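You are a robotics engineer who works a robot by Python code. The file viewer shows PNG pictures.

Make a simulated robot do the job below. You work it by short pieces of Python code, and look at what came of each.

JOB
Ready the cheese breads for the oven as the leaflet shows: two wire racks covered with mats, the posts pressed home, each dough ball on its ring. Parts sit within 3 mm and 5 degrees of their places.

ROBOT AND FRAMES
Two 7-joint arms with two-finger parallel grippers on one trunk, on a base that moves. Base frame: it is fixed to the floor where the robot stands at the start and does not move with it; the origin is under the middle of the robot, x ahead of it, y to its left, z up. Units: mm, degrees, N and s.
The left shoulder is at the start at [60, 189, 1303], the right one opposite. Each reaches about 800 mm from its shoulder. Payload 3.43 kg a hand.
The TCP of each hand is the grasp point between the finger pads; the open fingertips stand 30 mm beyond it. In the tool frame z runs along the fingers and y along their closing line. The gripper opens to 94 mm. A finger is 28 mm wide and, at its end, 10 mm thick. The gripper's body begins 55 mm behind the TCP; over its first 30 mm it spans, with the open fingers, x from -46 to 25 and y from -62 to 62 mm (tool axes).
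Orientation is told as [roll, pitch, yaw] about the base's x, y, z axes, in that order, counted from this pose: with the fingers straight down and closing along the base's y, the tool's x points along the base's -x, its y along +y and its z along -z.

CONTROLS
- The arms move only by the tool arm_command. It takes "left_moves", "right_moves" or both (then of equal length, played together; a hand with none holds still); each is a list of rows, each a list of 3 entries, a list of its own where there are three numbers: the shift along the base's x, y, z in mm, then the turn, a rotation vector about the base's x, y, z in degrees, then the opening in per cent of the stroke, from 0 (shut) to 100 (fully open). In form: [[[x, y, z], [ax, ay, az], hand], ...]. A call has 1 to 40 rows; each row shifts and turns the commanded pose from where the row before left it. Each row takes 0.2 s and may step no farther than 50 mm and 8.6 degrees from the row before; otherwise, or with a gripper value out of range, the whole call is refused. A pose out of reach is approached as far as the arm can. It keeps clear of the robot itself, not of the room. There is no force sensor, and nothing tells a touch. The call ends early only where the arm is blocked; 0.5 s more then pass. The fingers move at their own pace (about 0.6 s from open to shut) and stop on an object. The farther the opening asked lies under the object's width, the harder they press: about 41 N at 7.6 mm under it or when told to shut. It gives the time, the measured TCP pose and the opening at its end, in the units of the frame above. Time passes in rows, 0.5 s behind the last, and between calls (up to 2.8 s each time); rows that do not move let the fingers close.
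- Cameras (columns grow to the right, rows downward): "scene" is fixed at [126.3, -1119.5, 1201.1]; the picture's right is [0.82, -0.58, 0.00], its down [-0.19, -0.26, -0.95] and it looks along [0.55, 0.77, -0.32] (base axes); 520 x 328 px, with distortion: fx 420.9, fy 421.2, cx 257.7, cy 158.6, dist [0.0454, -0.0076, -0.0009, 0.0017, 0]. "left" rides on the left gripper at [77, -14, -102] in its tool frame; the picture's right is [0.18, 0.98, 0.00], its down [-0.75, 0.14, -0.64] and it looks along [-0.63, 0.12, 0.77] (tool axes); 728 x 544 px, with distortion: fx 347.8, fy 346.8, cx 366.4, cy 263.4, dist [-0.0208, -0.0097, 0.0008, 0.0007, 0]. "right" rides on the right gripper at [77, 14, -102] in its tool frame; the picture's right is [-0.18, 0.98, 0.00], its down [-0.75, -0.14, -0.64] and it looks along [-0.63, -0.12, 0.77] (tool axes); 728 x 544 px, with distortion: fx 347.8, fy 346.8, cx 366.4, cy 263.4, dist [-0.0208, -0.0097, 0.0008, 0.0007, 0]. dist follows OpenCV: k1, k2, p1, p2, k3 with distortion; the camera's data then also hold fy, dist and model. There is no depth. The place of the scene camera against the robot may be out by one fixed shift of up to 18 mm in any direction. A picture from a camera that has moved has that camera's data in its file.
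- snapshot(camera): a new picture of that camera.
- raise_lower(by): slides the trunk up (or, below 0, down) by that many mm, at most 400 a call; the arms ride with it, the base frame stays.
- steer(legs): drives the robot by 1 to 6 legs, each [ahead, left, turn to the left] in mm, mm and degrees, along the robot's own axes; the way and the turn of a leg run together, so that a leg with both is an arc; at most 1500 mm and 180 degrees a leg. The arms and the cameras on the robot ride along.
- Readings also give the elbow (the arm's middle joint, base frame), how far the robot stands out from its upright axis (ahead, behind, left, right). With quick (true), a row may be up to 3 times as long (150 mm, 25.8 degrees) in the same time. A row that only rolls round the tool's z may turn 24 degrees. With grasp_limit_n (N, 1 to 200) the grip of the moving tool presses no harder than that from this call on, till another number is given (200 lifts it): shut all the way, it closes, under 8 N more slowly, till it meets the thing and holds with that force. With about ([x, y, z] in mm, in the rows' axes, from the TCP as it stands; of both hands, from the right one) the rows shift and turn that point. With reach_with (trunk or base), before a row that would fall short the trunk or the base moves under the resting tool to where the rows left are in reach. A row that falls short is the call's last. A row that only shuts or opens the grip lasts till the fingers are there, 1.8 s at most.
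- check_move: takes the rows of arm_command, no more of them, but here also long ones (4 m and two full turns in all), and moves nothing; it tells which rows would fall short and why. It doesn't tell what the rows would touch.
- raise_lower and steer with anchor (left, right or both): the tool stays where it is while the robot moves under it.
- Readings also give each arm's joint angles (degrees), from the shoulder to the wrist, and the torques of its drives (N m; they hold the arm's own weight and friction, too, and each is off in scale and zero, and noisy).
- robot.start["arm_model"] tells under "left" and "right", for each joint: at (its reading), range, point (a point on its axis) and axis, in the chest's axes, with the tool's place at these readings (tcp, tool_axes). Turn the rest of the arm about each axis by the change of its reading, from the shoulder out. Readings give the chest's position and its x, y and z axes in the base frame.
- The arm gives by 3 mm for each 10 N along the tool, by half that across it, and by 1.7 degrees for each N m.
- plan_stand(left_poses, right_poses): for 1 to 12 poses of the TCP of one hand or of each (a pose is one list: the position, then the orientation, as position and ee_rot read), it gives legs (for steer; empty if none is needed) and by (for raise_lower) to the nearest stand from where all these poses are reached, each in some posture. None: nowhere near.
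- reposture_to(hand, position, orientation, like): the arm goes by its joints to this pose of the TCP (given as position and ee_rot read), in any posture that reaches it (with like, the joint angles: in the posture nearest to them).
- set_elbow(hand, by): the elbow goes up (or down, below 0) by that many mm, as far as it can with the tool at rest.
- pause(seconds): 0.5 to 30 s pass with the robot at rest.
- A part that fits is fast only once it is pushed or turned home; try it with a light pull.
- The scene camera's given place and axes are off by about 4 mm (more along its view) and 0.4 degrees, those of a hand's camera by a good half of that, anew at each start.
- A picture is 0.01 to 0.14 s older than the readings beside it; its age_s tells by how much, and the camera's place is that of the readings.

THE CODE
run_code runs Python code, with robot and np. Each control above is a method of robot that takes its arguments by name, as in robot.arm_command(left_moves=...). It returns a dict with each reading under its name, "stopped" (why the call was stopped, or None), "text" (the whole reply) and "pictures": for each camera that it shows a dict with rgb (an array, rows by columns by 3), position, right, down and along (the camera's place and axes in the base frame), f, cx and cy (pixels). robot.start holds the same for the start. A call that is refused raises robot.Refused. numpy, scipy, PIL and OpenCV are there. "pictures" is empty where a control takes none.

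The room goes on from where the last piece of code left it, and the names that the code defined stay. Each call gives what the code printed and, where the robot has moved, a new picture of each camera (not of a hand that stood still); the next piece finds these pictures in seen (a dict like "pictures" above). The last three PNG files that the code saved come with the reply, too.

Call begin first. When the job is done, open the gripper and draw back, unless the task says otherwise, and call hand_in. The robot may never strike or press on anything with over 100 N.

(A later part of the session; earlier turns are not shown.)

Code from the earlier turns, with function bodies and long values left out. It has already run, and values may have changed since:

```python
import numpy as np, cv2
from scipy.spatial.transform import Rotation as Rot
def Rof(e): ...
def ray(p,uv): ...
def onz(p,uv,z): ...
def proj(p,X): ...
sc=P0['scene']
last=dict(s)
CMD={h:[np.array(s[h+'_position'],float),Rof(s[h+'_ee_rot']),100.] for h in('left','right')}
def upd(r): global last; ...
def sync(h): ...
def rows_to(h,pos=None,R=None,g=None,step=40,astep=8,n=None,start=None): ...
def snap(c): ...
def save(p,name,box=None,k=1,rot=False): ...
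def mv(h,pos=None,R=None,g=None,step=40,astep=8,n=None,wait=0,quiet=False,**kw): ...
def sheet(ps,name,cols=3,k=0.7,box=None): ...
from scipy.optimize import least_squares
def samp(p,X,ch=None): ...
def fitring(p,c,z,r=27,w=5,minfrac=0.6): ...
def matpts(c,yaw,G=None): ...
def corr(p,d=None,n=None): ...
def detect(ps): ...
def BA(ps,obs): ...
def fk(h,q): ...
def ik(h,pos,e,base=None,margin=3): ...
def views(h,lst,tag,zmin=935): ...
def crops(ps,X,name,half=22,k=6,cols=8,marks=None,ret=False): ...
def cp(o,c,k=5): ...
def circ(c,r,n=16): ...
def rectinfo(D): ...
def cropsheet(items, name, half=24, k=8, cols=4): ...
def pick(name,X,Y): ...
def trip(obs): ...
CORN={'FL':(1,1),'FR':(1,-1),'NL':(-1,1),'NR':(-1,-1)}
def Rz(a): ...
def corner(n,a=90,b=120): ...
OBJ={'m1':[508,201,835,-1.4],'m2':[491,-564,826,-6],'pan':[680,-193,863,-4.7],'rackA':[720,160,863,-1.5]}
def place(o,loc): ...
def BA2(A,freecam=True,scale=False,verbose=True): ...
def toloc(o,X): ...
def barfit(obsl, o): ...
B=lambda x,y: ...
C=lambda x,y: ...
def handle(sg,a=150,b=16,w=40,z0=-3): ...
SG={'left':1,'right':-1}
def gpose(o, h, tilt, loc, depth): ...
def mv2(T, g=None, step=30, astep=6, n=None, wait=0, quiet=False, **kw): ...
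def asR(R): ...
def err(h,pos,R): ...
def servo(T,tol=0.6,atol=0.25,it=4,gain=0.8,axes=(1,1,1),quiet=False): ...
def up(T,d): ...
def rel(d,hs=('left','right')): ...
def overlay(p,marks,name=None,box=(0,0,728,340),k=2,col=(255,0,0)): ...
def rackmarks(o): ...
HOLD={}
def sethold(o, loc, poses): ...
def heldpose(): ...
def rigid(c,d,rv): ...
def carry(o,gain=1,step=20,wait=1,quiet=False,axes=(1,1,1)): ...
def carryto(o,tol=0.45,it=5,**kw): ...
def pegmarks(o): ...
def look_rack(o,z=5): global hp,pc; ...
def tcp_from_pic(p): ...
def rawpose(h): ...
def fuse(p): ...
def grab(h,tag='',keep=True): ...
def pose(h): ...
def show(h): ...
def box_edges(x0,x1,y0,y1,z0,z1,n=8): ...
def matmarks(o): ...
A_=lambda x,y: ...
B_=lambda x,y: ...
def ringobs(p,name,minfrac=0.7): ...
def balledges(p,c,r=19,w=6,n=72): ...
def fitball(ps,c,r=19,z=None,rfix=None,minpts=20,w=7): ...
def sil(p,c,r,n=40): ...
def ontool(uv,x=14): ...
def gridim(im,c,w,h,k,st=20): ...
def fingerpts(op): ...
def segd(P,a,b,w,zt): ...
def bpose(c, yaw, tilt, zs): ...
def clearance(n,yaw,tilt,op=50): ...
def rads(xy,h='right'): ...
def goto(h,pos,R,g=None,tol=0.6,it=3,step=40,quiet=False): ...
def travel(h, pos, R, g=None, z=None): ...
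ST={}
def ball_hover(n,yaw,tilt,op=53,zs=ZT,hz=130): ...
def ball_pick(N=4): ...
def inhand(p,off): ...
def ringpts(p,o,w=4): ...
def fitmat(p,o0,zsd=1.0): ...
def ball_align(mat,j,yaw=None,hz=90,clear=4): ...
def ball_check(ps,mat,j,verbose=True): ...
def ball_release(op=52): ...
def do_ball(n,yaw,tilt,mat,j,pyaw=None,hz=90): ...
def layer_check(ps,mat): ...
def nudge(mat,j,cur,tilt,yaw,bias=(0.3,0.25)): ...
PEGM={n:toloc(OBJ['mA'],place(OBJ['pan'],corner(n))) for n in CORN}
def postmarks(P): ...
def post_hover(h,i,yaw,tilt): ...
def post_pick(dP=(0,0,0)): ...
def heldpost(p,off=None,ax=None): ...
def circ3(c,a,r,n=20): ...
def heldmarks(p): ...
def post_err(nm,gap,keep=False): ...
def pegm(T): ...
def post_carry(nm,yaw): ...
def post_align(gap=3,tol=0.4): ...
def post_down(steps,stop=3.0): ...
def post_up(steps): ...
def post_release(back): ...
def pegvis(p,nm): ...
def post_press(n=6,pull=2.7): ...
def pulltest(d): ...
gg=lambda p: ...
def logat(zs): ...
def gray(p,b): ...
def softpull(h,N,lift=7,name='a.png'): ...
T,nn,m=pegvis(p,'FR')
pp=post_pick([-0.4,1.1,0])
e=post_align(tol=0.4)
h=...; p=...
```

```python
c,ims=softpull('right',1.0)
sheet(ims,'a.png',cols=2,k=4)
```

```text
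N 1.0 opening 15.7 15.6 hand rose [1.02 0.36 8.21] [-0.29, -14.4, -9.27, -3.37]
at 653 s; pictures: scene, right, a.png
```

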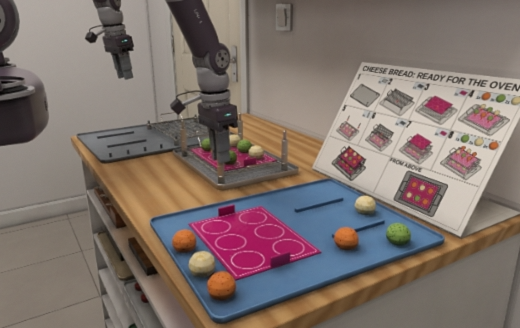

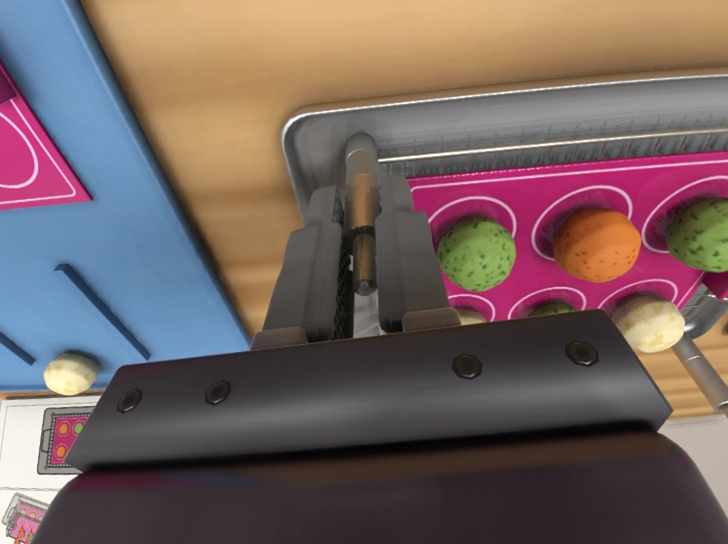

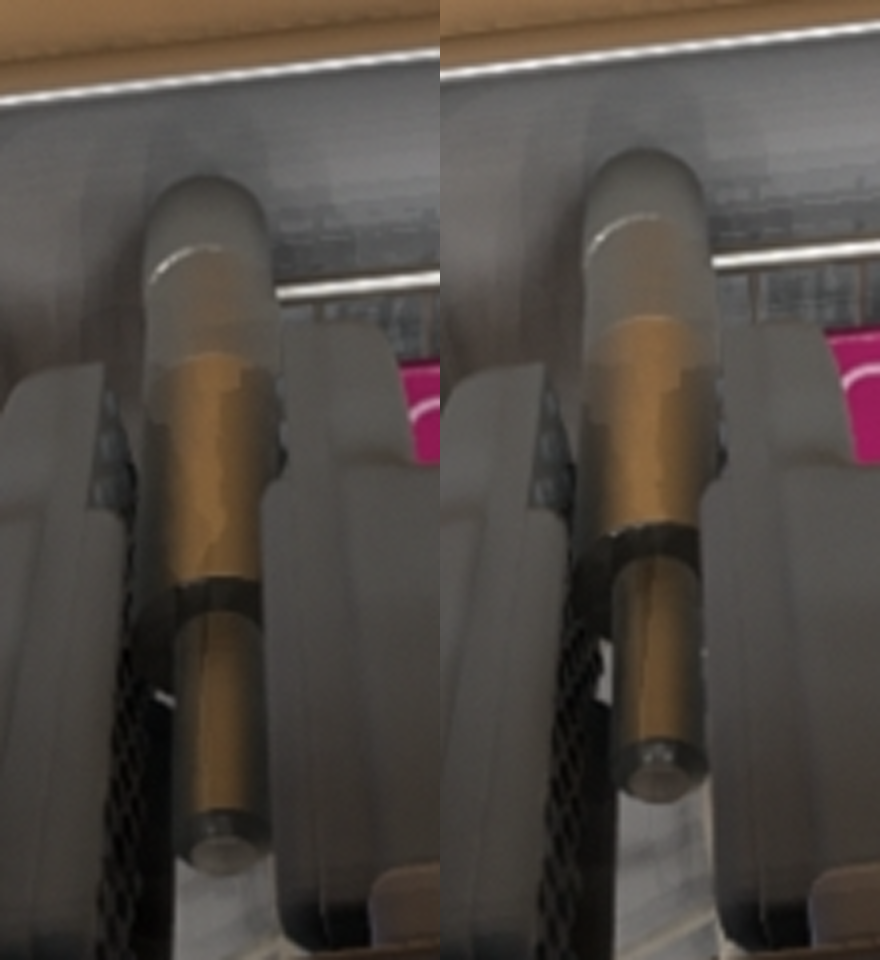

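```python
mv('right',g=34,n=1,wait=2,quiet=True)
mv('right',CMD['right'][0]+[0,0,56],step=10,quiet=True); mv('right',CMD['right'][0]+[0,0,45],wait=1,quiet=True)
pNR=grab('right','postdone')
travel('right',[540,-430,1020],[0,-8,-5])
def retest(h,nm,tilt,yaw):
    S=place(OBJ['mA'],PEGM[nm])+[0,0,39.7]; R=Rz(yaw)@Rof([0,tilt,0]); pos=S-[0,0,14]-R[:,2]*12
    travel(h,pos+[0,0,110],R,g=34)
    goto(h,pos+[0,0,66],R,tol=0.8,it=2,quiet=True)
    mv(h,CMD[h][0]-[0,0,66],step=12,wait=1,quiet=True); servo({h:(pos,R)},tol=0.6,atol=0.35,it=4,gain=0.6)
    c,ims=softpull(h,1.0); return ims
ims=retest('left','NL',0,-5)
sheet(ims,'a.png',cols=2,k=4)
```

```text
left at [601.66 -66.31 902.24] err [-0.38  0.27  0.59] [-0.13 -0.19 -0.19] open 31.7 n 3
N 1.0 opening 15.6 15.6 hand rose [-1.6   0.01  7.49] [1.41, -18.77, -14.17, -5.28]
at 671 s; pictures: scene, right, left, a.png
```

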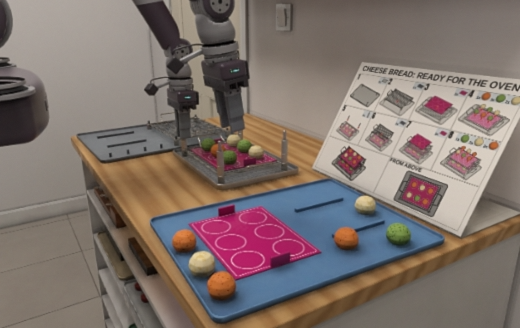

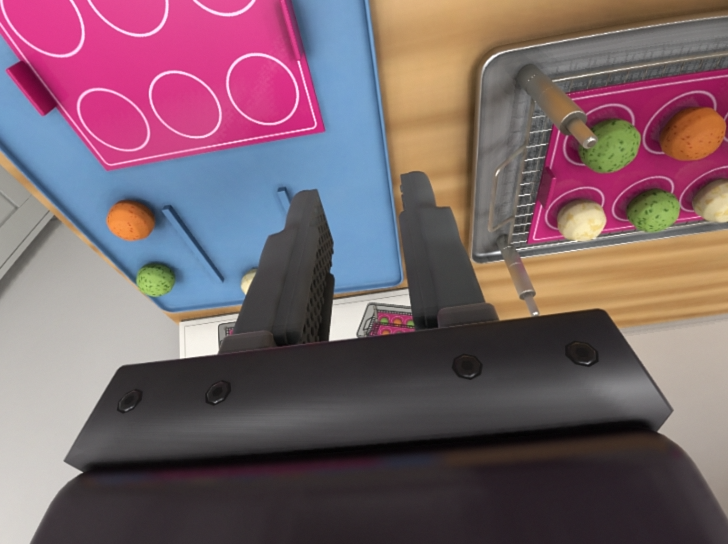

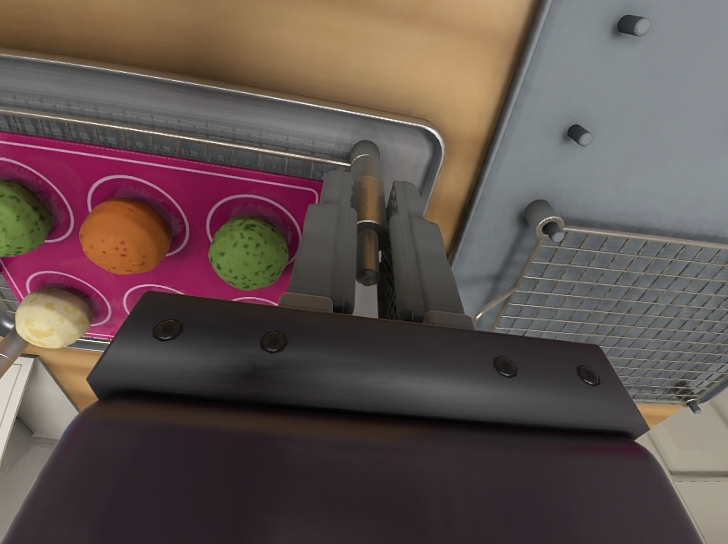

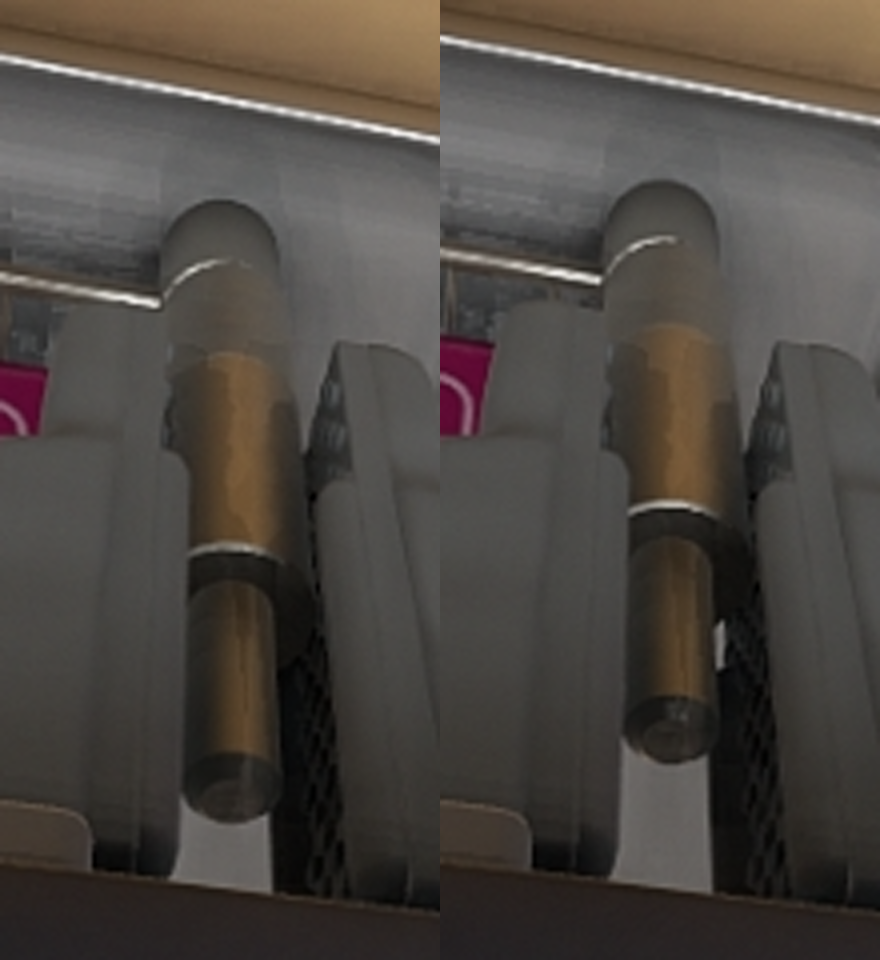

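```python
def letgo(h):
    mv(h,g=34,n=1,wait=2,quiet=True)
    mv(h,CMD[h][0]+[0,0,56],step=10,quiet=True); mv(h,CMD[h][0]+[0,0,45],wait=1,quiet=True)
letgo('left')
ims=retest('left','FL',-15,-6)
sheet(ims,'a.png',cols=2,k=4)
```

```text
left at [777.77 -80.88 902.97] err [-0.22  0.09 -0.54] [-0.09  0.33  0.18] open 31.8 n 1
N 1.0 opening 15.7 15.8 hand rose [-0.53  0.86  7.82] [1.63, -21.86, -15.52, -7.2]
at 690 s; pictures: scene, left, a.png
```

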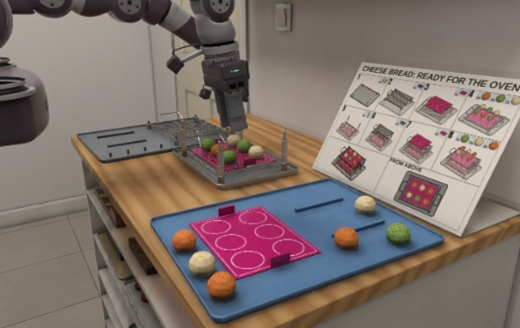

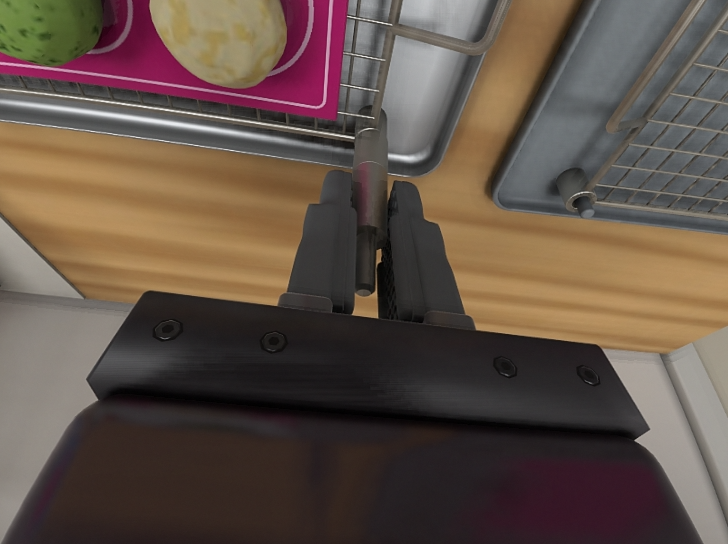

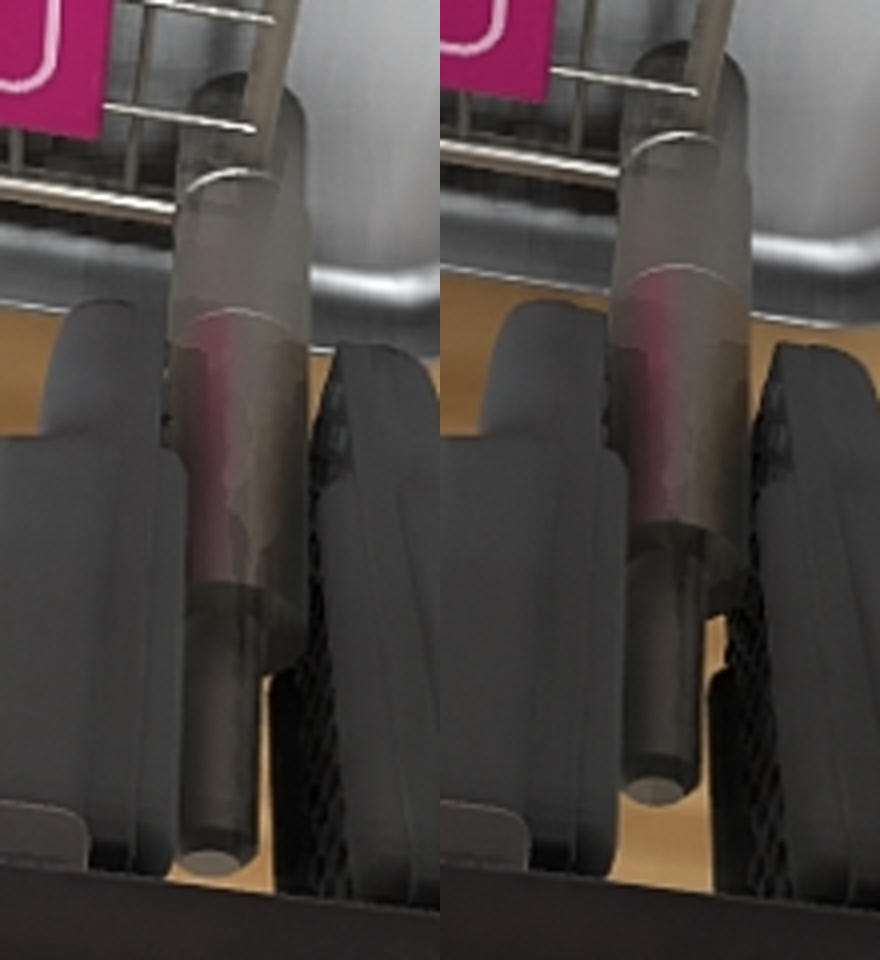

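```python
letgo('left')
mv('left',CMD['left'][0]+[0,0,25],quiet=True)
travel('left',[540,60,1040],[0,-8,0],g=100)
mv('right',[520,-480,1040],[0,-8,-5],g=100,quiet=True)
r=upd(robot.steer(legs=[[0,188,0]])); sync('left'); sync('right'); print(last['robot x, y, heading'],r['stopped'])
OBJ['rackB']=OBJ['rackA']-[0,0,20,0]; RB=OBJ['rackB']
lb=views('left',[([0,-8,-3],220,(366,90),place(RB,corner('NR'))),([0,-18,-3],210,(366,80),place(RB,corner('FR'))),([0,-22,0],210,(366,80),place(RB,corner('FL'))),([0,-8,0],220,(366,90),place(RB,corner('NL')))],'rackB',zmin=945)
mv('left',[620,300,1020],[0,-12,-2],quiet=True)
TP=lambda n:place(OBJ['mA'],PEGM[n])+[0,0,63.3]
tv=views('right',[([0,-6,-5],330,(366,120),[665,-193,870]),([0,-6,-5],220,(366,90),TP('NR')),([0,-6,10],220,(366,90),TP('NL')),([0,-20,0],240,(366,140),(TP('FL')+TP('FR'))/2)],'tips',zmin=985)
Q=layer_check(tv,'mA')
cropsheet([(p,place(RB,corner(n)),rackmarks(RB)) for p,n in zip(lb,('NR','FR','FL','NL'))],'a.png',half=24,k=8)
sheet(tv,'b.png',cols=2,k=1.05,box=(0,0,728,330))
```

```text
[107.9, -12.6, -3.2] None
0 cA [ 0.66 -0.45 15.91] 19.8 [72, 66, 66]
1 gC [ 0.91  1.18 15.49] 20.1 [72, 26, 49]
2 cB [ 0.43 -0.06 15.79] 19.9 [72, 70, 68]
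3 gD [ 0.38  1.08 14.88] 20.3 [72, 72, 72]
4 oB [ 0.76  0.97 15.4 ] 20.0 [72, 72, 72]
5 gA [ 0.38  0.91 15.11] 20.2 [72, 72, 72]
Traceback (most recent call last):
  File "code97", line 13, in <module>
    cropsheet([(p,place(RB,corner(n)),rackmarks(RB)) for p,n in zip(lb,('NR','FR','FL','NL'))],'a.png',half=24,k=8)
    ~~~~~~~~~^^^^^^^^^^^^^^^^^^^^^^^^^^^^^^^^^^^^^^^^^^^^^^^^^^^^^^^^^^^^^^^^^^^^^^^^^^^^^^^^^^^^^^^^^^^^^^^^^^^^^^
  File "code24", line 25, in cropsheet
    for a in (proj(q,np.array(m).reshape(-1,3))-[u-half,v-half]+.5)*k-.5: cv2.circle(im,(int(round(a[0])),int(round(a[1]))),1,(255,0,0),-1)
                                                                          ~~~~~~~~~~^^^^^^^^^^^^^^^^^^^^^^^^^^^^^^^^^^^^^^^^^^^^^^^^^^^^^^^
cv2.error: OpenCV(4.12.0) :-1: error: (-5:Bad argument) in function 'circle'
> Overload resolution failed:
>  - Can't parse 'center'. Sequence item with index 0 has a wrong type
>  - Can't parse 'center'. Sequence item with index 0 has a wrong type
at 717 s; pictures: scene, right, left
```

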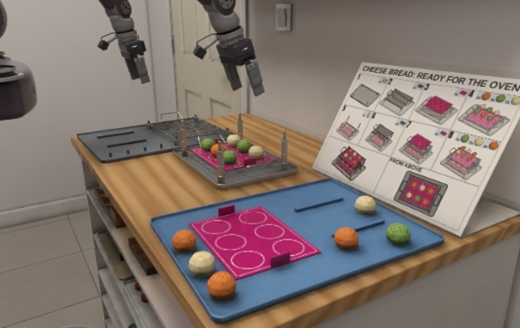

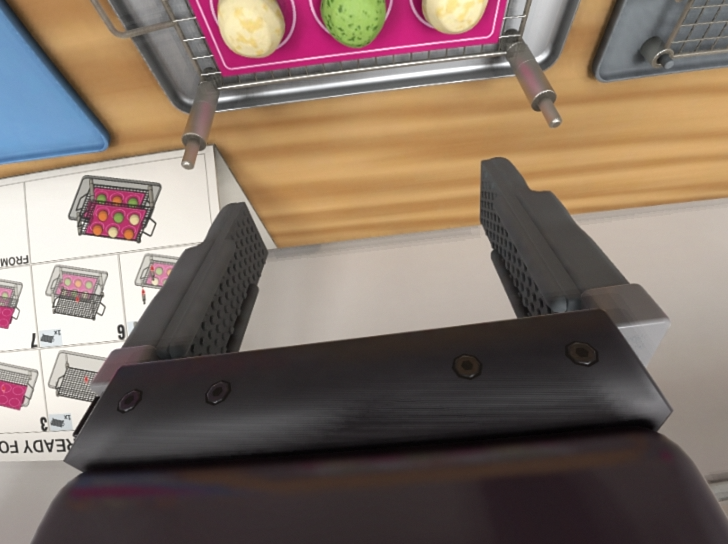

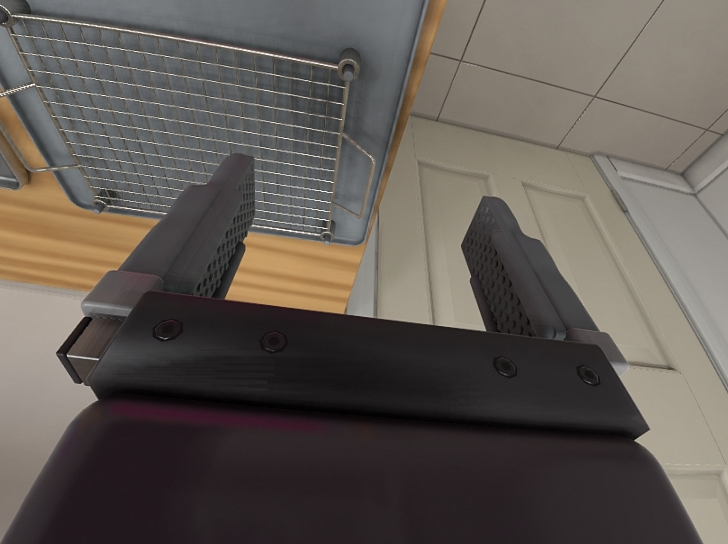

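```python
cropsheet([(p,place(RB,corner(n)),[circ(place(RB,corner(n)),8),place(RB,corner(n))]) for p,n in zip(lb,('NR','FR','FL','NL'))],'a.png',half=24,k=8)
def tipm(T): return [T,circ(T-[0,0,2],3.9),circ(T-[0,0,23.5],8,24)]
it=[]
for p,n in((tv[1],'NR'),(tv[2],'NL'),(tv[3],'FR'),(tv[3],'FL'),(tv[0],'NR'),(tv[0],'NL'),(tv[1],'FR'),(tv[2],'FL')):
    m,nn,sd=fitmat(p,OBJ['mA']); T=place(m,PEGM[n])+[0,0,63.3]; print(n,nn,m-OBJ['mA']); it.append((p,T-[0,0,8],tipm(T)))
cropsheet(it,'b.png',half=24,k=8)
```

```text
NR 242 [-1.68 -0.83 -0.86  0.  ]
NL 266 [-1.92  0.42 -0.19 -0.03]
Traceback (most recent call last):
  File "code98", line 6, in <module>
    m,nn,sd=fitmat(p,OBJ['mA']); T=place(m,PEGM[n])+[0,0,63.3]; print(n,nn,m-OBJ['mA']); it.append((p,T-[0,0,8],tipm(T)))
                                   ~~~~~^^^^^^^^^^^
  File "code25", line 15, in place
    def place(o,loc): return np.array(o[:3])+np.array(loc)@Rz(o[3]).T
                                      ~^^^^
TypeError: 'NoneType' object is not subscriptable
at 717 s; pictures: a.png
```

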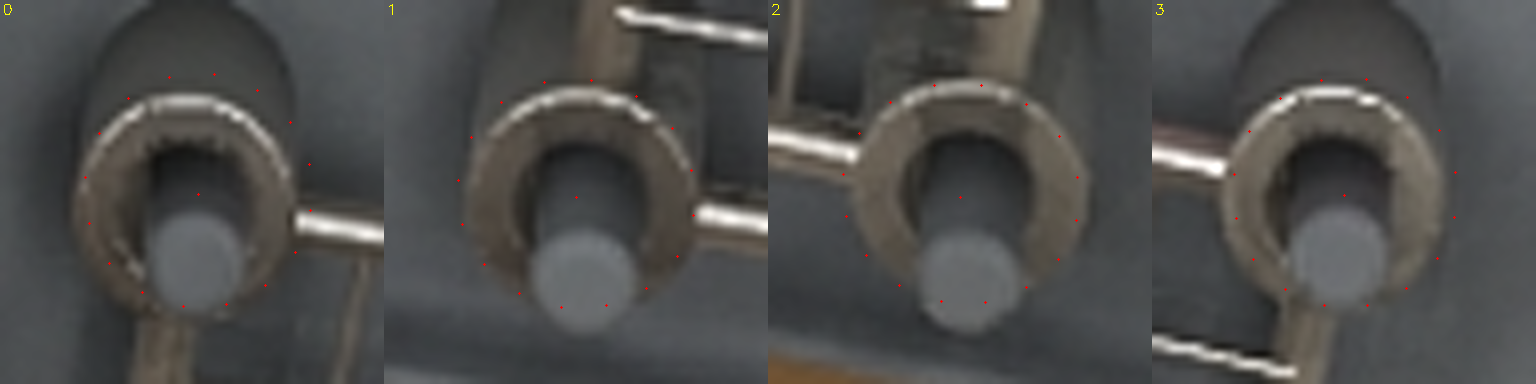

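```python
def fit2d(pts):
    L=np.array([corner(n)[:2] for n,X in pts]); W=np.array([X[:2] for n,X in pts])
    f=least_squares(lambda x:(x[:2]+L@Rz(x[2])[:2,:2].T-W).ravel(),[*W.mean(0),0]); return f.x,f.fun
pts=[]
for n,xy in(('NR',(185,210)),('FR',(582,203)),('FL',(970,195)),('NL',(1333,200))):
    p,uv=pick('a.png',*xy); pts.append((n,onz(corr(p),uv,844)))
x,r_=fit2d(pts); print(x,r_); OBJ['rackB']=np.array([x[0],x[1],844,x[2]]); RB=OBJ['rackB']
for p in tv: 
    m,nn,sd=fitmat(p,OBJ['mA']); print(nn,None if m is None else m-OBJ['mA'])
it=[]
for p,n in((tv[1],'NR'),(tv[2],'NL'),(tv[3],'FR'),(tv[3],'FL'),(tv[0],'NR'),(tv[0],'NL'),(tv[1],'FR'),(tv[2],'FL')):
    m,nn,sd=fitmat(p,OBJ['mA']); m=OBJ['mA'] if m is None else m
    T=place(m,PEGM[n])+[0,0,63.3]; it.append((p,T-[0,0,8],tipm(T)))
cropsheet(it,'b.png',half=24,k=8)
```

```text
[720.16 160.54  -1.26] [-0.29  0.25  0.66 -0.19  0.21 -0.31 -0.58  0.25]
263 [-1.89 -0.11  0.42 -0.13]
242 [-1.68 -0.83 -0.86  0.  ]
266 [-1.92  0.42 -0.19 -0.03]
15 None
at 717 s; pictures: b.png
```

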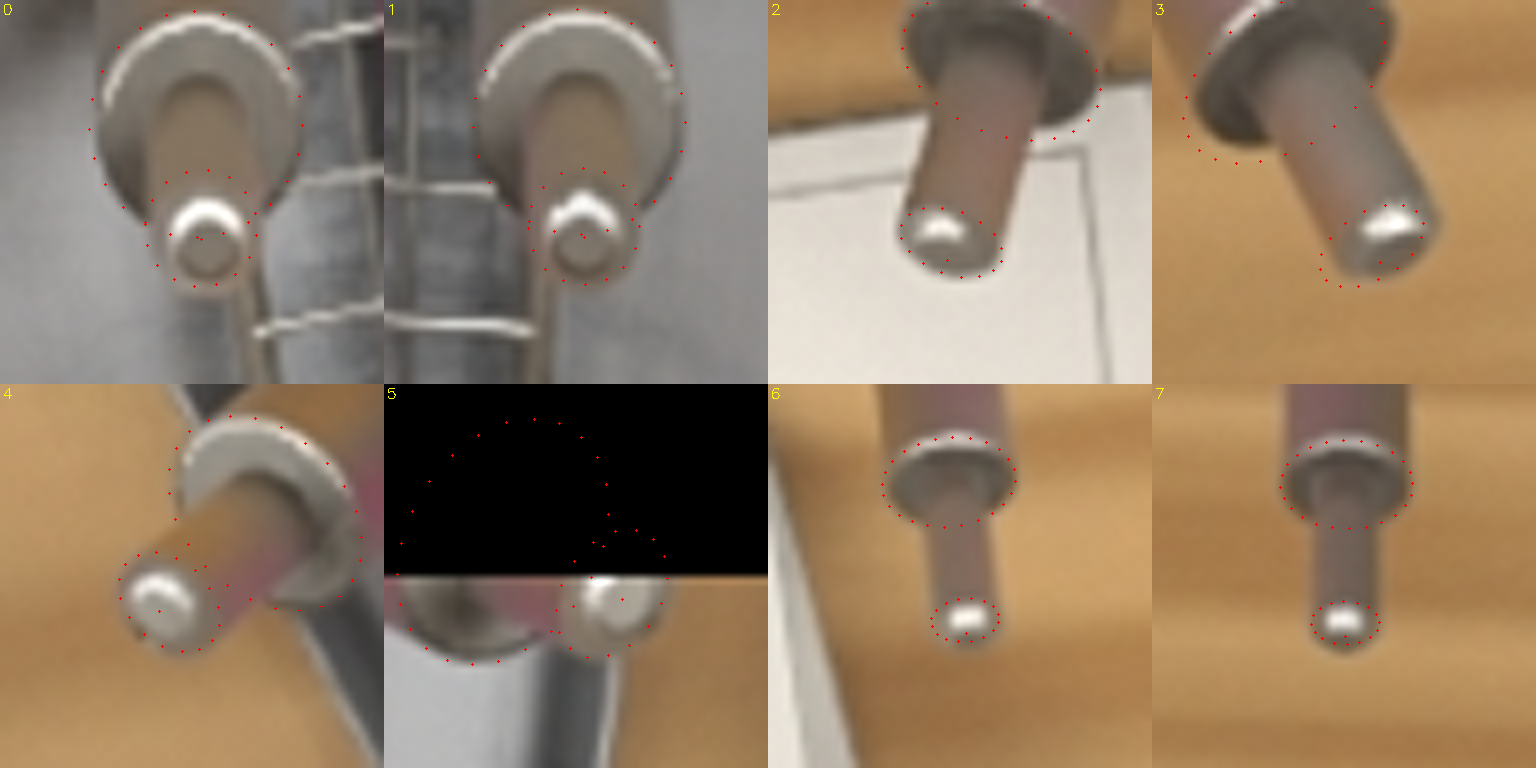

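```python
sn=snap('scene')
def ecc(a,b,box):
    A=cv2.cvtColor(a[box[1]:box[3],box[0]:box[2]],cv2.COLOR_RGB2GRAY).astype('f4');B=cv2.cvtColor(b[box[1]:box[3],box[0]:box[2]],cv2.COLOR_RGB2GRAY).astype('f4')
    W=np.eye(2,3,dtype='f4'); cc,W=cv2.findTransformECC(A,B,W,cv2.MOTION_TRANSLATION,(3,100,1e-6),None,1); return round(cc,3),W[:,2]
for nm,bx in dict(pan_near=(208,183,236,196),pan_far=(290,164,306,177),blue=(145,210,170,232),grey=(95,155,120,168),leaf=(400,170,450,215)).items(): print(nm,ecc(sc['rgb'],sn['rgb'],bx))
GB={h:gpose(RB,h,-12,[0,149.6,20],13) for h in SG}
travel('right',[650,-200,1030],[0,-12,-2],g=24)
mv('left',*up(GB,120)['left'],g=24,quiet=True)
travel('right',*up(GB,140)['right'])
mv2(up(GB,30),wait=1,quiet=True); servo(up(GB,30),gain=0.7,tol=0.8,it=3)
pa={h:grab(h) for h in SG}
sheet([overlay(pa[h],rackmarks(RB),box=(150,0,590,320),k=1.75) for h in SG],'a.png',cols=2,k=1)
```

```text
pan_near (0.922, array([-0.33,  0.08], dtype=float32))
pan_far (0.934, array([-0.78,  0.08], dtype=float32))
blue (0.958, array([-0.03,  0.09], dtype=float32))
grey (0.924, array([ 0.11, -0.1 ], dtype=float32))
leaf (1.0, array([0.02, 0.01], dtype=float32))
left at [719.65 310.06 910.26] err [0.27 0.12 0.37] [ 0.28 -0.16 -0.1 ] open 21.9 n 2
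right at [713.76  11.9  908.74] err [-0.43 -0.85  1.89] [0.14 0.29 0.22] open 23.1 n 2
at 727 s; pictures: scene, right, left, a.png
```

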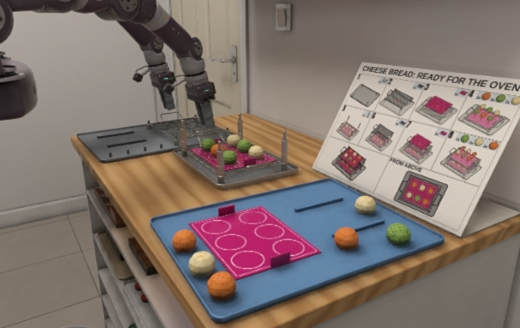

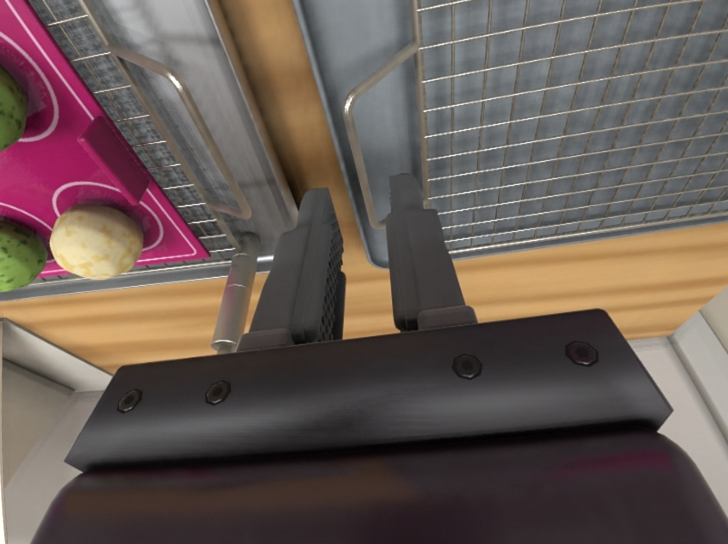

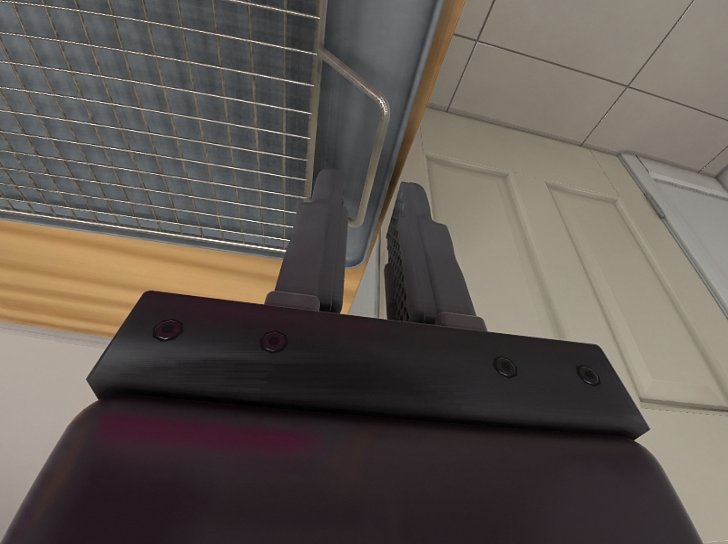

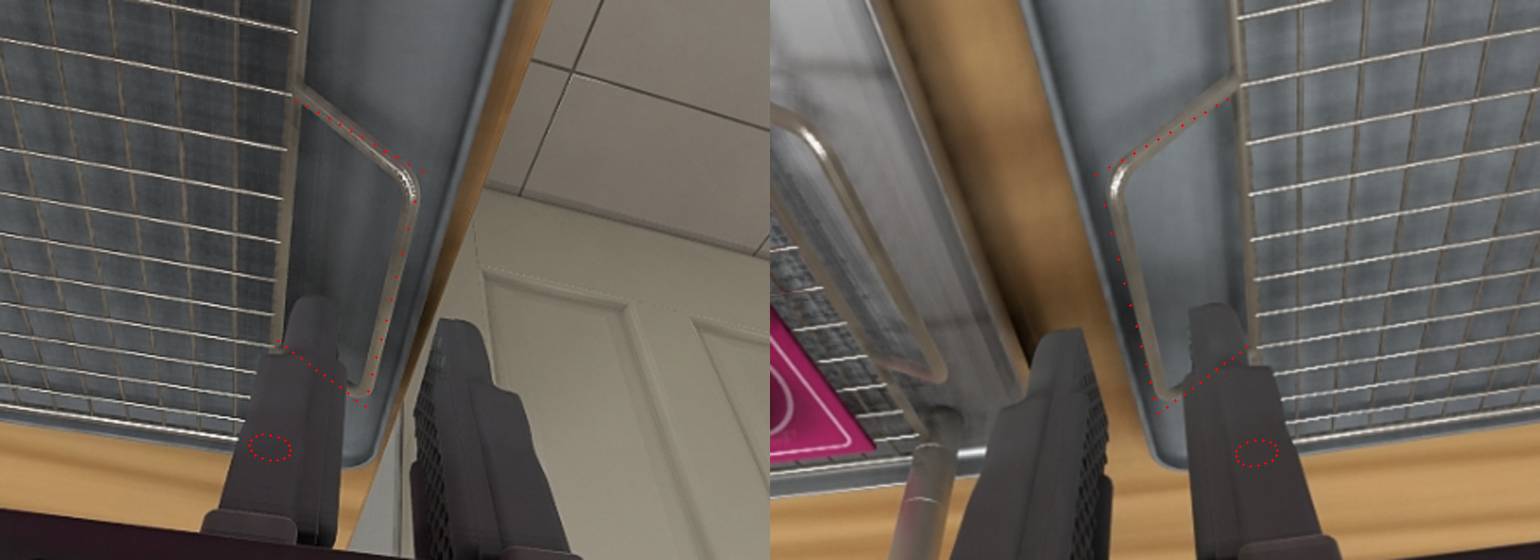

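```python
GB['right']=(GB['right'][0]+[0,1.2,0],GB['right'][1])
mv2(rel(-30),step=8,wait=1,quiet=True); servo(GB,gain=0.6,tol=0.8,it=3)
pa={h:grab(h) for h in SG}
mv2(rel(0),g=0,n=1,wait=2,grasp_limit_n=200)
pb={h:grab(h) for h in SG}
sethold(RB,[0,149.6,20],[{h:fuse(pa[h]) for h in SG},{h:fuse(pb[h]) for h in SG}]); print(heldpose())
for d in(6,10,12,14):
    mv2(rel(d),step=4,wait=1,quiet=True); print(heldpose(),[last[h+'_joint torques'][:3] for h in SG])
pc={h:grab(h) for h in SG}; hp=heldpose()[0]
sheet([overlay(pb[h],rackmarks(RB),box=(150,0,590,320),k=1.75) for h in SG]+[overlay(pc[h],rackmarks(hp),box=(150,0,590,320),k=1.75) for h in SG],'a.png',cols=2,k=1)
```

```text
left at [719.56 309.9  879.64] err [0.36 0.28 0.98] [-0.07 -0.04 -0.11] open 21.9 n 2
right at [712.83  12.   881.38] err [ 0.5   0.25 -0.75] [0.22 0.21 0.23] open 23.1 n 2
left pos [719.82 310.64 880.45] rot [ -0.31 -12.23  -1.23] open 2.8 | cmd [720.63 311.27 880.28]
right pos [712.74  12.81 880.57] rot [ -0.14 -12.11  -1.32] open 3.0 | cmd [714.32  12.17 881.71]
{'left': array([-0.32,  0.  , 16.48]), 'right': array([-0.44,  0.  , 17.46]), 'loc': array([  0. , 149.6,  20. ])}
(array([720.23, 161.57, 844.  ,  -1.31]), np.float64(0.1585865293192784), np.float64(297.877603214028))
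(array([720.59, 160.9 , 850.21,  -1.44]), np.float64(0.3670617954784256), np.float64(297.4271496530271)) [[1.69, -20.14, -15.33], [1.4, -17.76, -10.4]]
(array([720.07, 160.77, 859.76,  -1.51]), np.float64(-0.10128730358865383), np.float64(297.63226726734734)) [[2.81, -20.6, -15.9], [2.24, -18.01, -10.07]]
(array([720.22, 160.98, 872.19,  -1.53]), np.float64(-0.03290881838068173), np.float64(297.3015940559715)) [[2.29, -20.36, -15.84], [2.03, -18.56, -10.11]]
(array([720.58, 162.05, 885.88,  -1.31]), np.float64(0.05636677254147349), np.float64(297.6156377359786)) [[1.98, -21.24, -15.74], [1.85, -18.48, -10.22]]
at 735 s; pictures: scene, right, left, a.png
```

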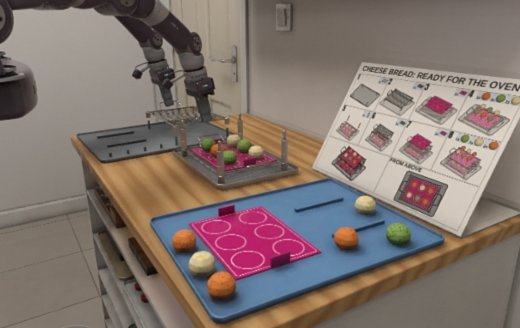

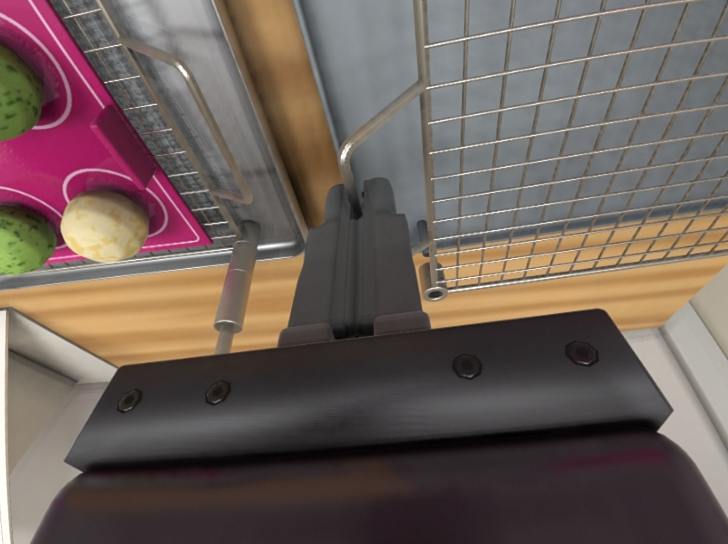

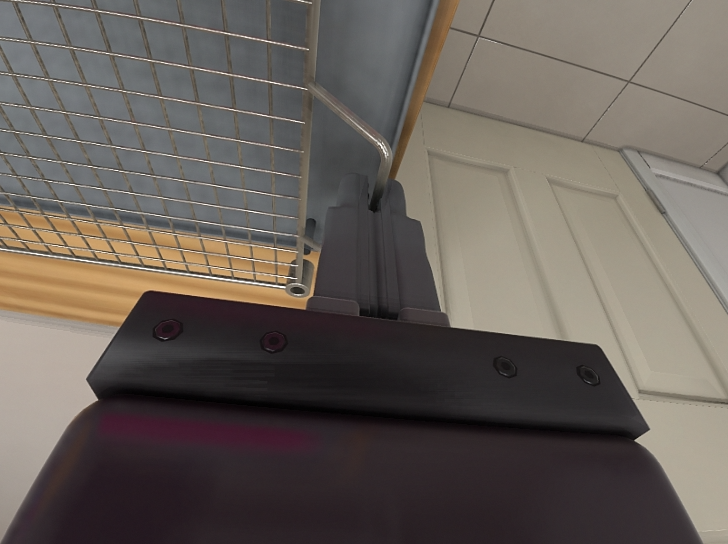

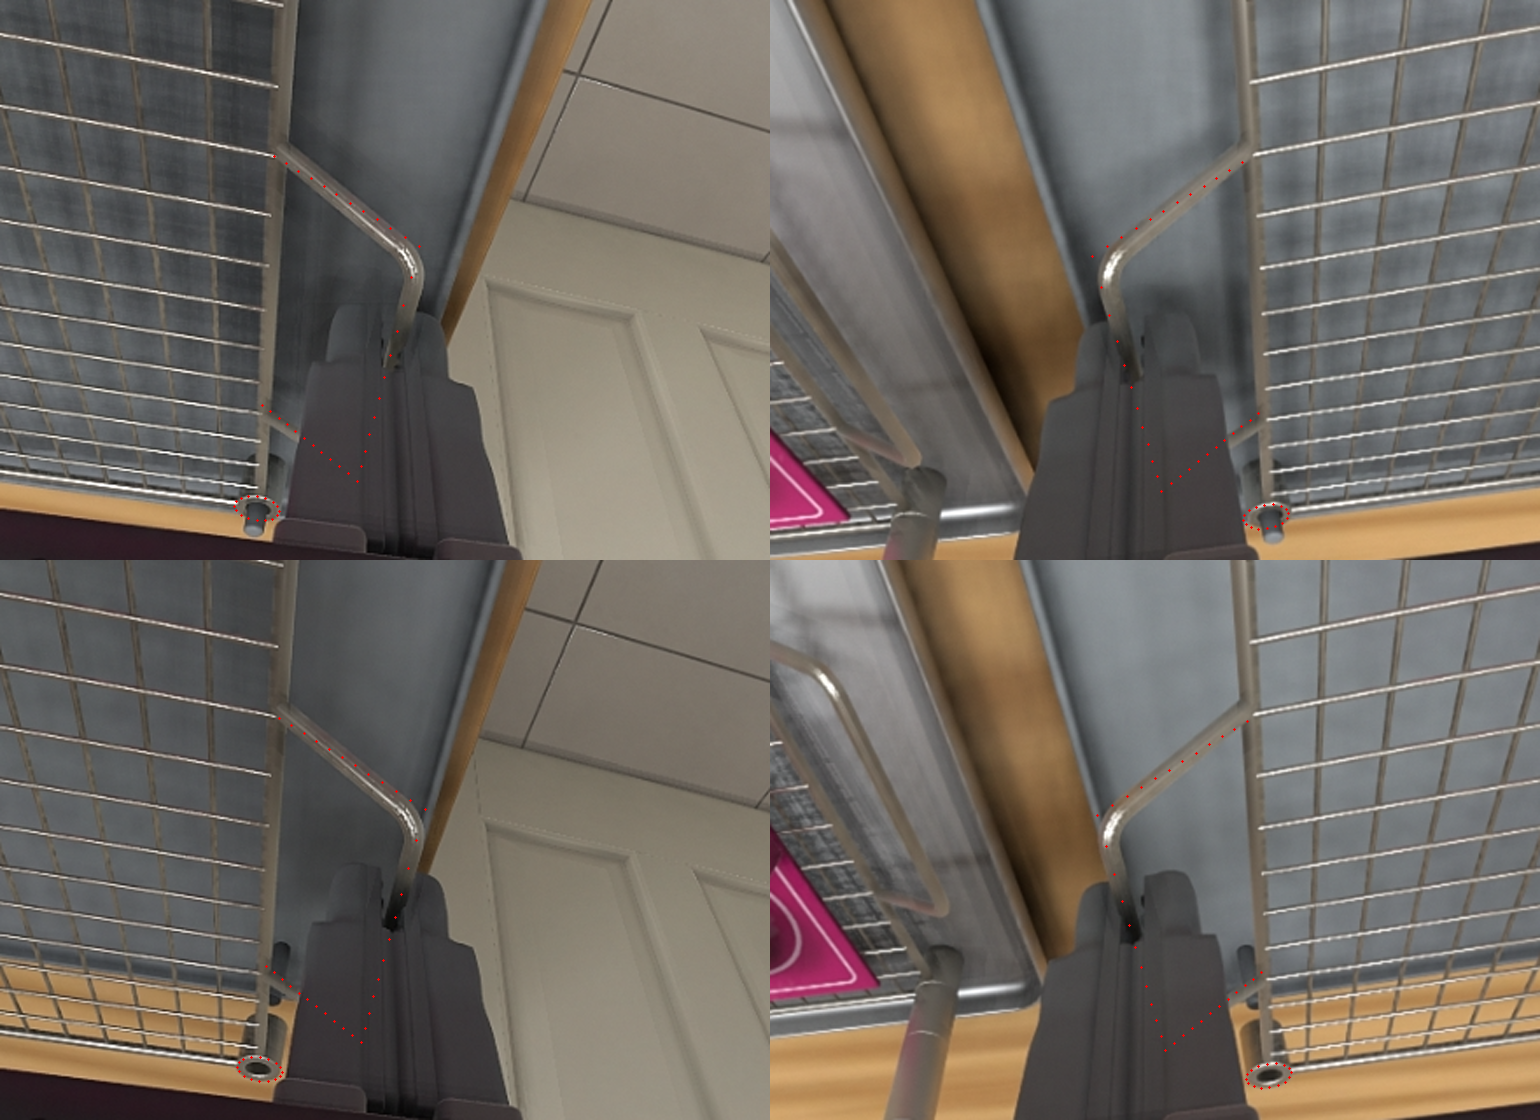

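```python
def wirefit(p,o,h):
    q=corr(p); sg=SG[h]; pts=[]
    for k in range(1,14):
        xk=-90+180/14*k
        for y in sg*(120-40/3*(np.arange(0,9)+0.5)):
            xs=np.arange(-4,4.01,0.15); X=place(o,np.c_[xk+xs,np.full(len(xs),y),np.full(len(xs),-0.7)])
            uv=proj(q,X)
            if uv[:,1].min()<2 or uv[:,0].min()<2 or uv[:,0].max()>725 or uv[:,1].max()>290: continue
            if (h=='left' and uv[:,0].max()>300) or (h=='right' and uv[:,0].min()<432): continue
            g=samp(q,X)[:,2]; v=g-np.median(g); j=v.argmax()
            if v[j]<25 or j<5 or j>len(xs)-6: continue
            w=np.clip(v-0.5*v[j],0,None)*(abs(xs-xs[j])<1.5); x=(w*xs).sum()/w.sum()
            pts.append((xk,proj(q,place(o,[xk+x,y,-0.7]))))
    XK=np.array([a[0] for a in pts]); d=ray(q,np.array([a[1] for a in pts]))@Rz(o[3]); c=toloc(o,q['position'])
    def res(u):  # dx,dz,pitch,yaw about the held bar
        Q=Rot.from_rotvec([0,u[2],u[3]],degrees=True).as_matrix(); piv=np.array([0,sg*150,20.])
        cc=(c-piv-[u[0],0,u[1]])@Q+piv; dq=d@Q
        X=cc+dq*((-0.7-cc[2])/dq[:,2])[:,None]
        return np.r_[(X[:,0]-XK)*abs(dq[:,2])/0.15,u[2]/0.3,u[3]/0.3]
    f=least_squares(res,np.zeros(4),loss='soft_l1'); return f.x,len(pts),f.fun[:-2].std()*0.15
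for h in SG:
    c=inhand(pc[h],HOLD[h]); o=np.r_[c-Rz(hp[3])@[0,SG[h]*149.6,20],hp[3]]
    print(h,wirefit(pc[h],o,h))
    ST['o'+h]=o
cropsheet([(pc['left'],place(ST['oleft'],corner('FL')),[circ(place(ST['oleft'],corner('FL')),8),circ(place(ST['oleft'],corner('FL')),4.7)]),(pc['right'],place(ST['oright'],corner('FR')),[circ(place(ST['oright'],corner('FR')),8),circ(place(ST['oright'],corner('FR')),4.7)])],'a.png',half=20,k=16)
carry([715,160,975,-1.4],step=20)
T=rigid(heldpose()[0][:3],np.array([680-715,-353,0]),[0,0,-3.4])
t=robot.check_move(**{h+'_moves':rows_to(h,*T[h],n=16)[0] for h in SG})['text']; print(t)
if 'every row' in t: carry([679.5,-193.2,975,-4.8],step=24)
```

```text
left (array([-0.72,  0.09, -0.23,  0.09]), 82, np.float64(0.07867885036585444))
right (array([-1.78,  1.43, -0.1 , -0.07]), 78, np.float64(0.07519699295526601))
held [715.08 159.28 975.06  -1.91] err [-0.08  0.72 -0.06  0.51] roll -0.05 L 297.6
every row is in reach
held [ 678.42 -195.49  975.23   -4.52] err [ 1.08  2.29 -0.23 -0.28] roll 0.24 L 296.9
at 740 s; pictures: scene, right, left, a.png
```

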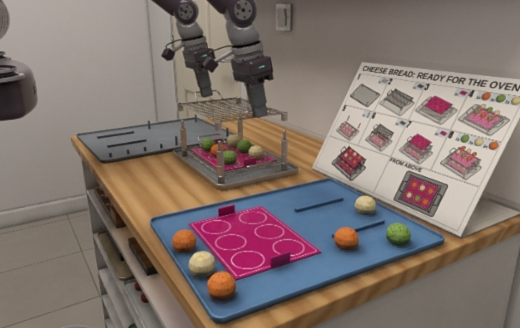

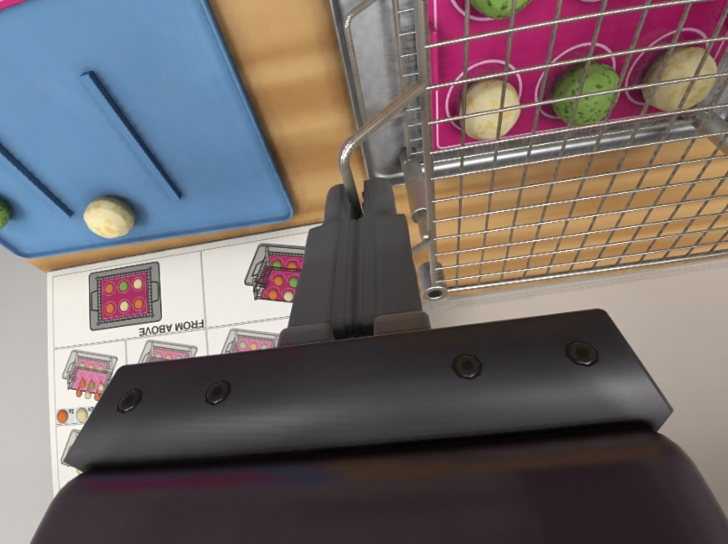

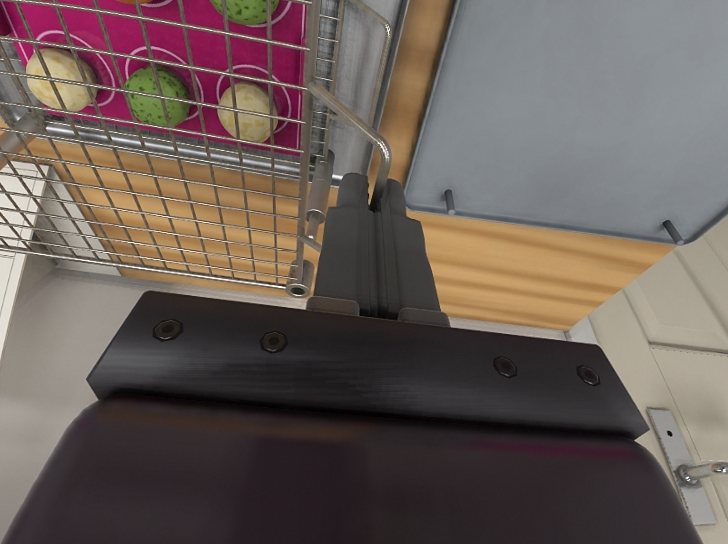

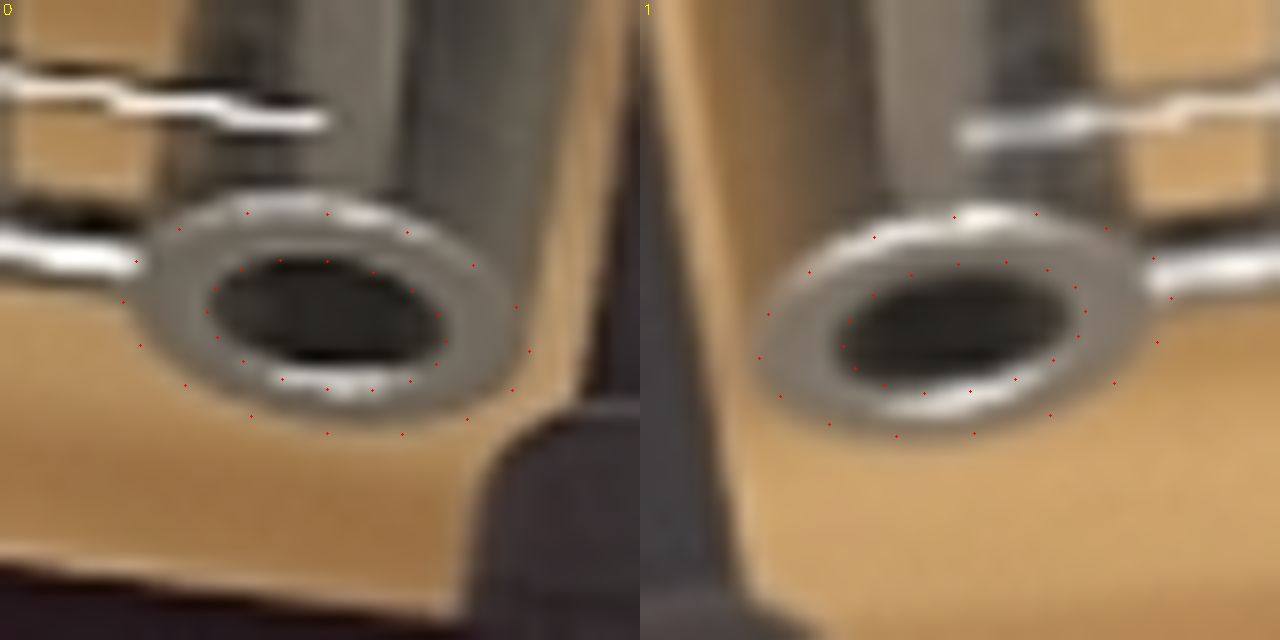

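```python
for h,d in(('left',[-0.37,0,-0.3]),('right',[-1.4,-0.5,1.0])): HOLD[h]=HOLD[h]+pose(h)[1].T@(Rz(-4.8)@d)
PM=np.mean([PEGM[n] for n in CORN],0); PYAW=0.09
def relpose(verbose=True):
    # held bars in the pan's frame (origin: centre of the peg tips), each from its own picture
    c={};info={}
    for h in SG:
        p=grab(h,keep=False); m,nn,sd=fitmat(p,MREF[h],zsd=0.7)
        if m is None: m=MREF[h]
        else: MREF[h]=MREF[h]*0.7+m*0.3
        pn=np.r_[place(m,PM),m[3]+PYAW]; c[h]=toloc(pn,inhand(p,HOLD[h])); info[h]=(p,pn,nn,sd)
    d=c['left']-c['right']; mid=(c['left']+c['right'])/2
    out=np.r_[mid-[HOLD['loc'][0],0,HOLD['loc'][2]],np.degrees(np.arctan2(-d[0],d[1]))]; roll=np.degrees(d[2]/d[1])
    if verbose: print('rel',out,'roll',round(roll,2),'L',round(d[1],1),[info[h][2] for h in SG],[last[h+'_joint torques'][:3] for h in SG])
    return out,roll,info,c
def relmove(z,gain=1,step=8,cur=None):
    o,roll,info,c=cur or relpose(False); ctr=heldpose()[0][:3]
    mv2(rigid(ctr,gain*(Rz(-4.8)@[-o[0],-o[1],0])+[0,0,(z-o[2])*(1 if gain==1 else 0.7)],gain*np.array([-roll,0,-o[3]])),step=step,wait=1,quiet=True)
    return relpose()
MREF={h:OBJ['mA']+[-1.5,0,0,0] for h in SG}
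cur=relpose()
cur=relmove(63.3+26,cur=cur)
def look2(cur,zt=63.3):
    o,roll,info,c=cur; it=[]
    for h,n in(('left','FL'),('right','FR')):
        p,pn,nn,sd=info[h]; T=place(pn,corner(n))+[0,0,zt]
        S=inhand(p,HOLD[h])+Rz(pn[3]+o[3])@[90,SG[h]*(120-149.6),-20]
        it.append((p,T,tipm(T)+[circ(S,8),circ(S-[0,0,20],8)]))
    cropsheet(it,'a.png',half=48,k=8)
look2(cur); save(snap('scene'),'b.png',box=(165,95,305,195),k=10)
```

```text
rel [ -3.28  -2.2  111.12   0.35] roll 0.08 L 299.0 [88, 80] [[3.17, -18.76, -15.11], [3.16, -15.11, -10.29]]
rel [ 0.46 -1.05 89.64 -0.09] roll -0.03 L 298.8 [55, 49] [[3.71, -19.09, -14.8], [2.91, -15.58, -10.42]]
at 742 s; pictures: scene, right, left, a.png, b.png
```

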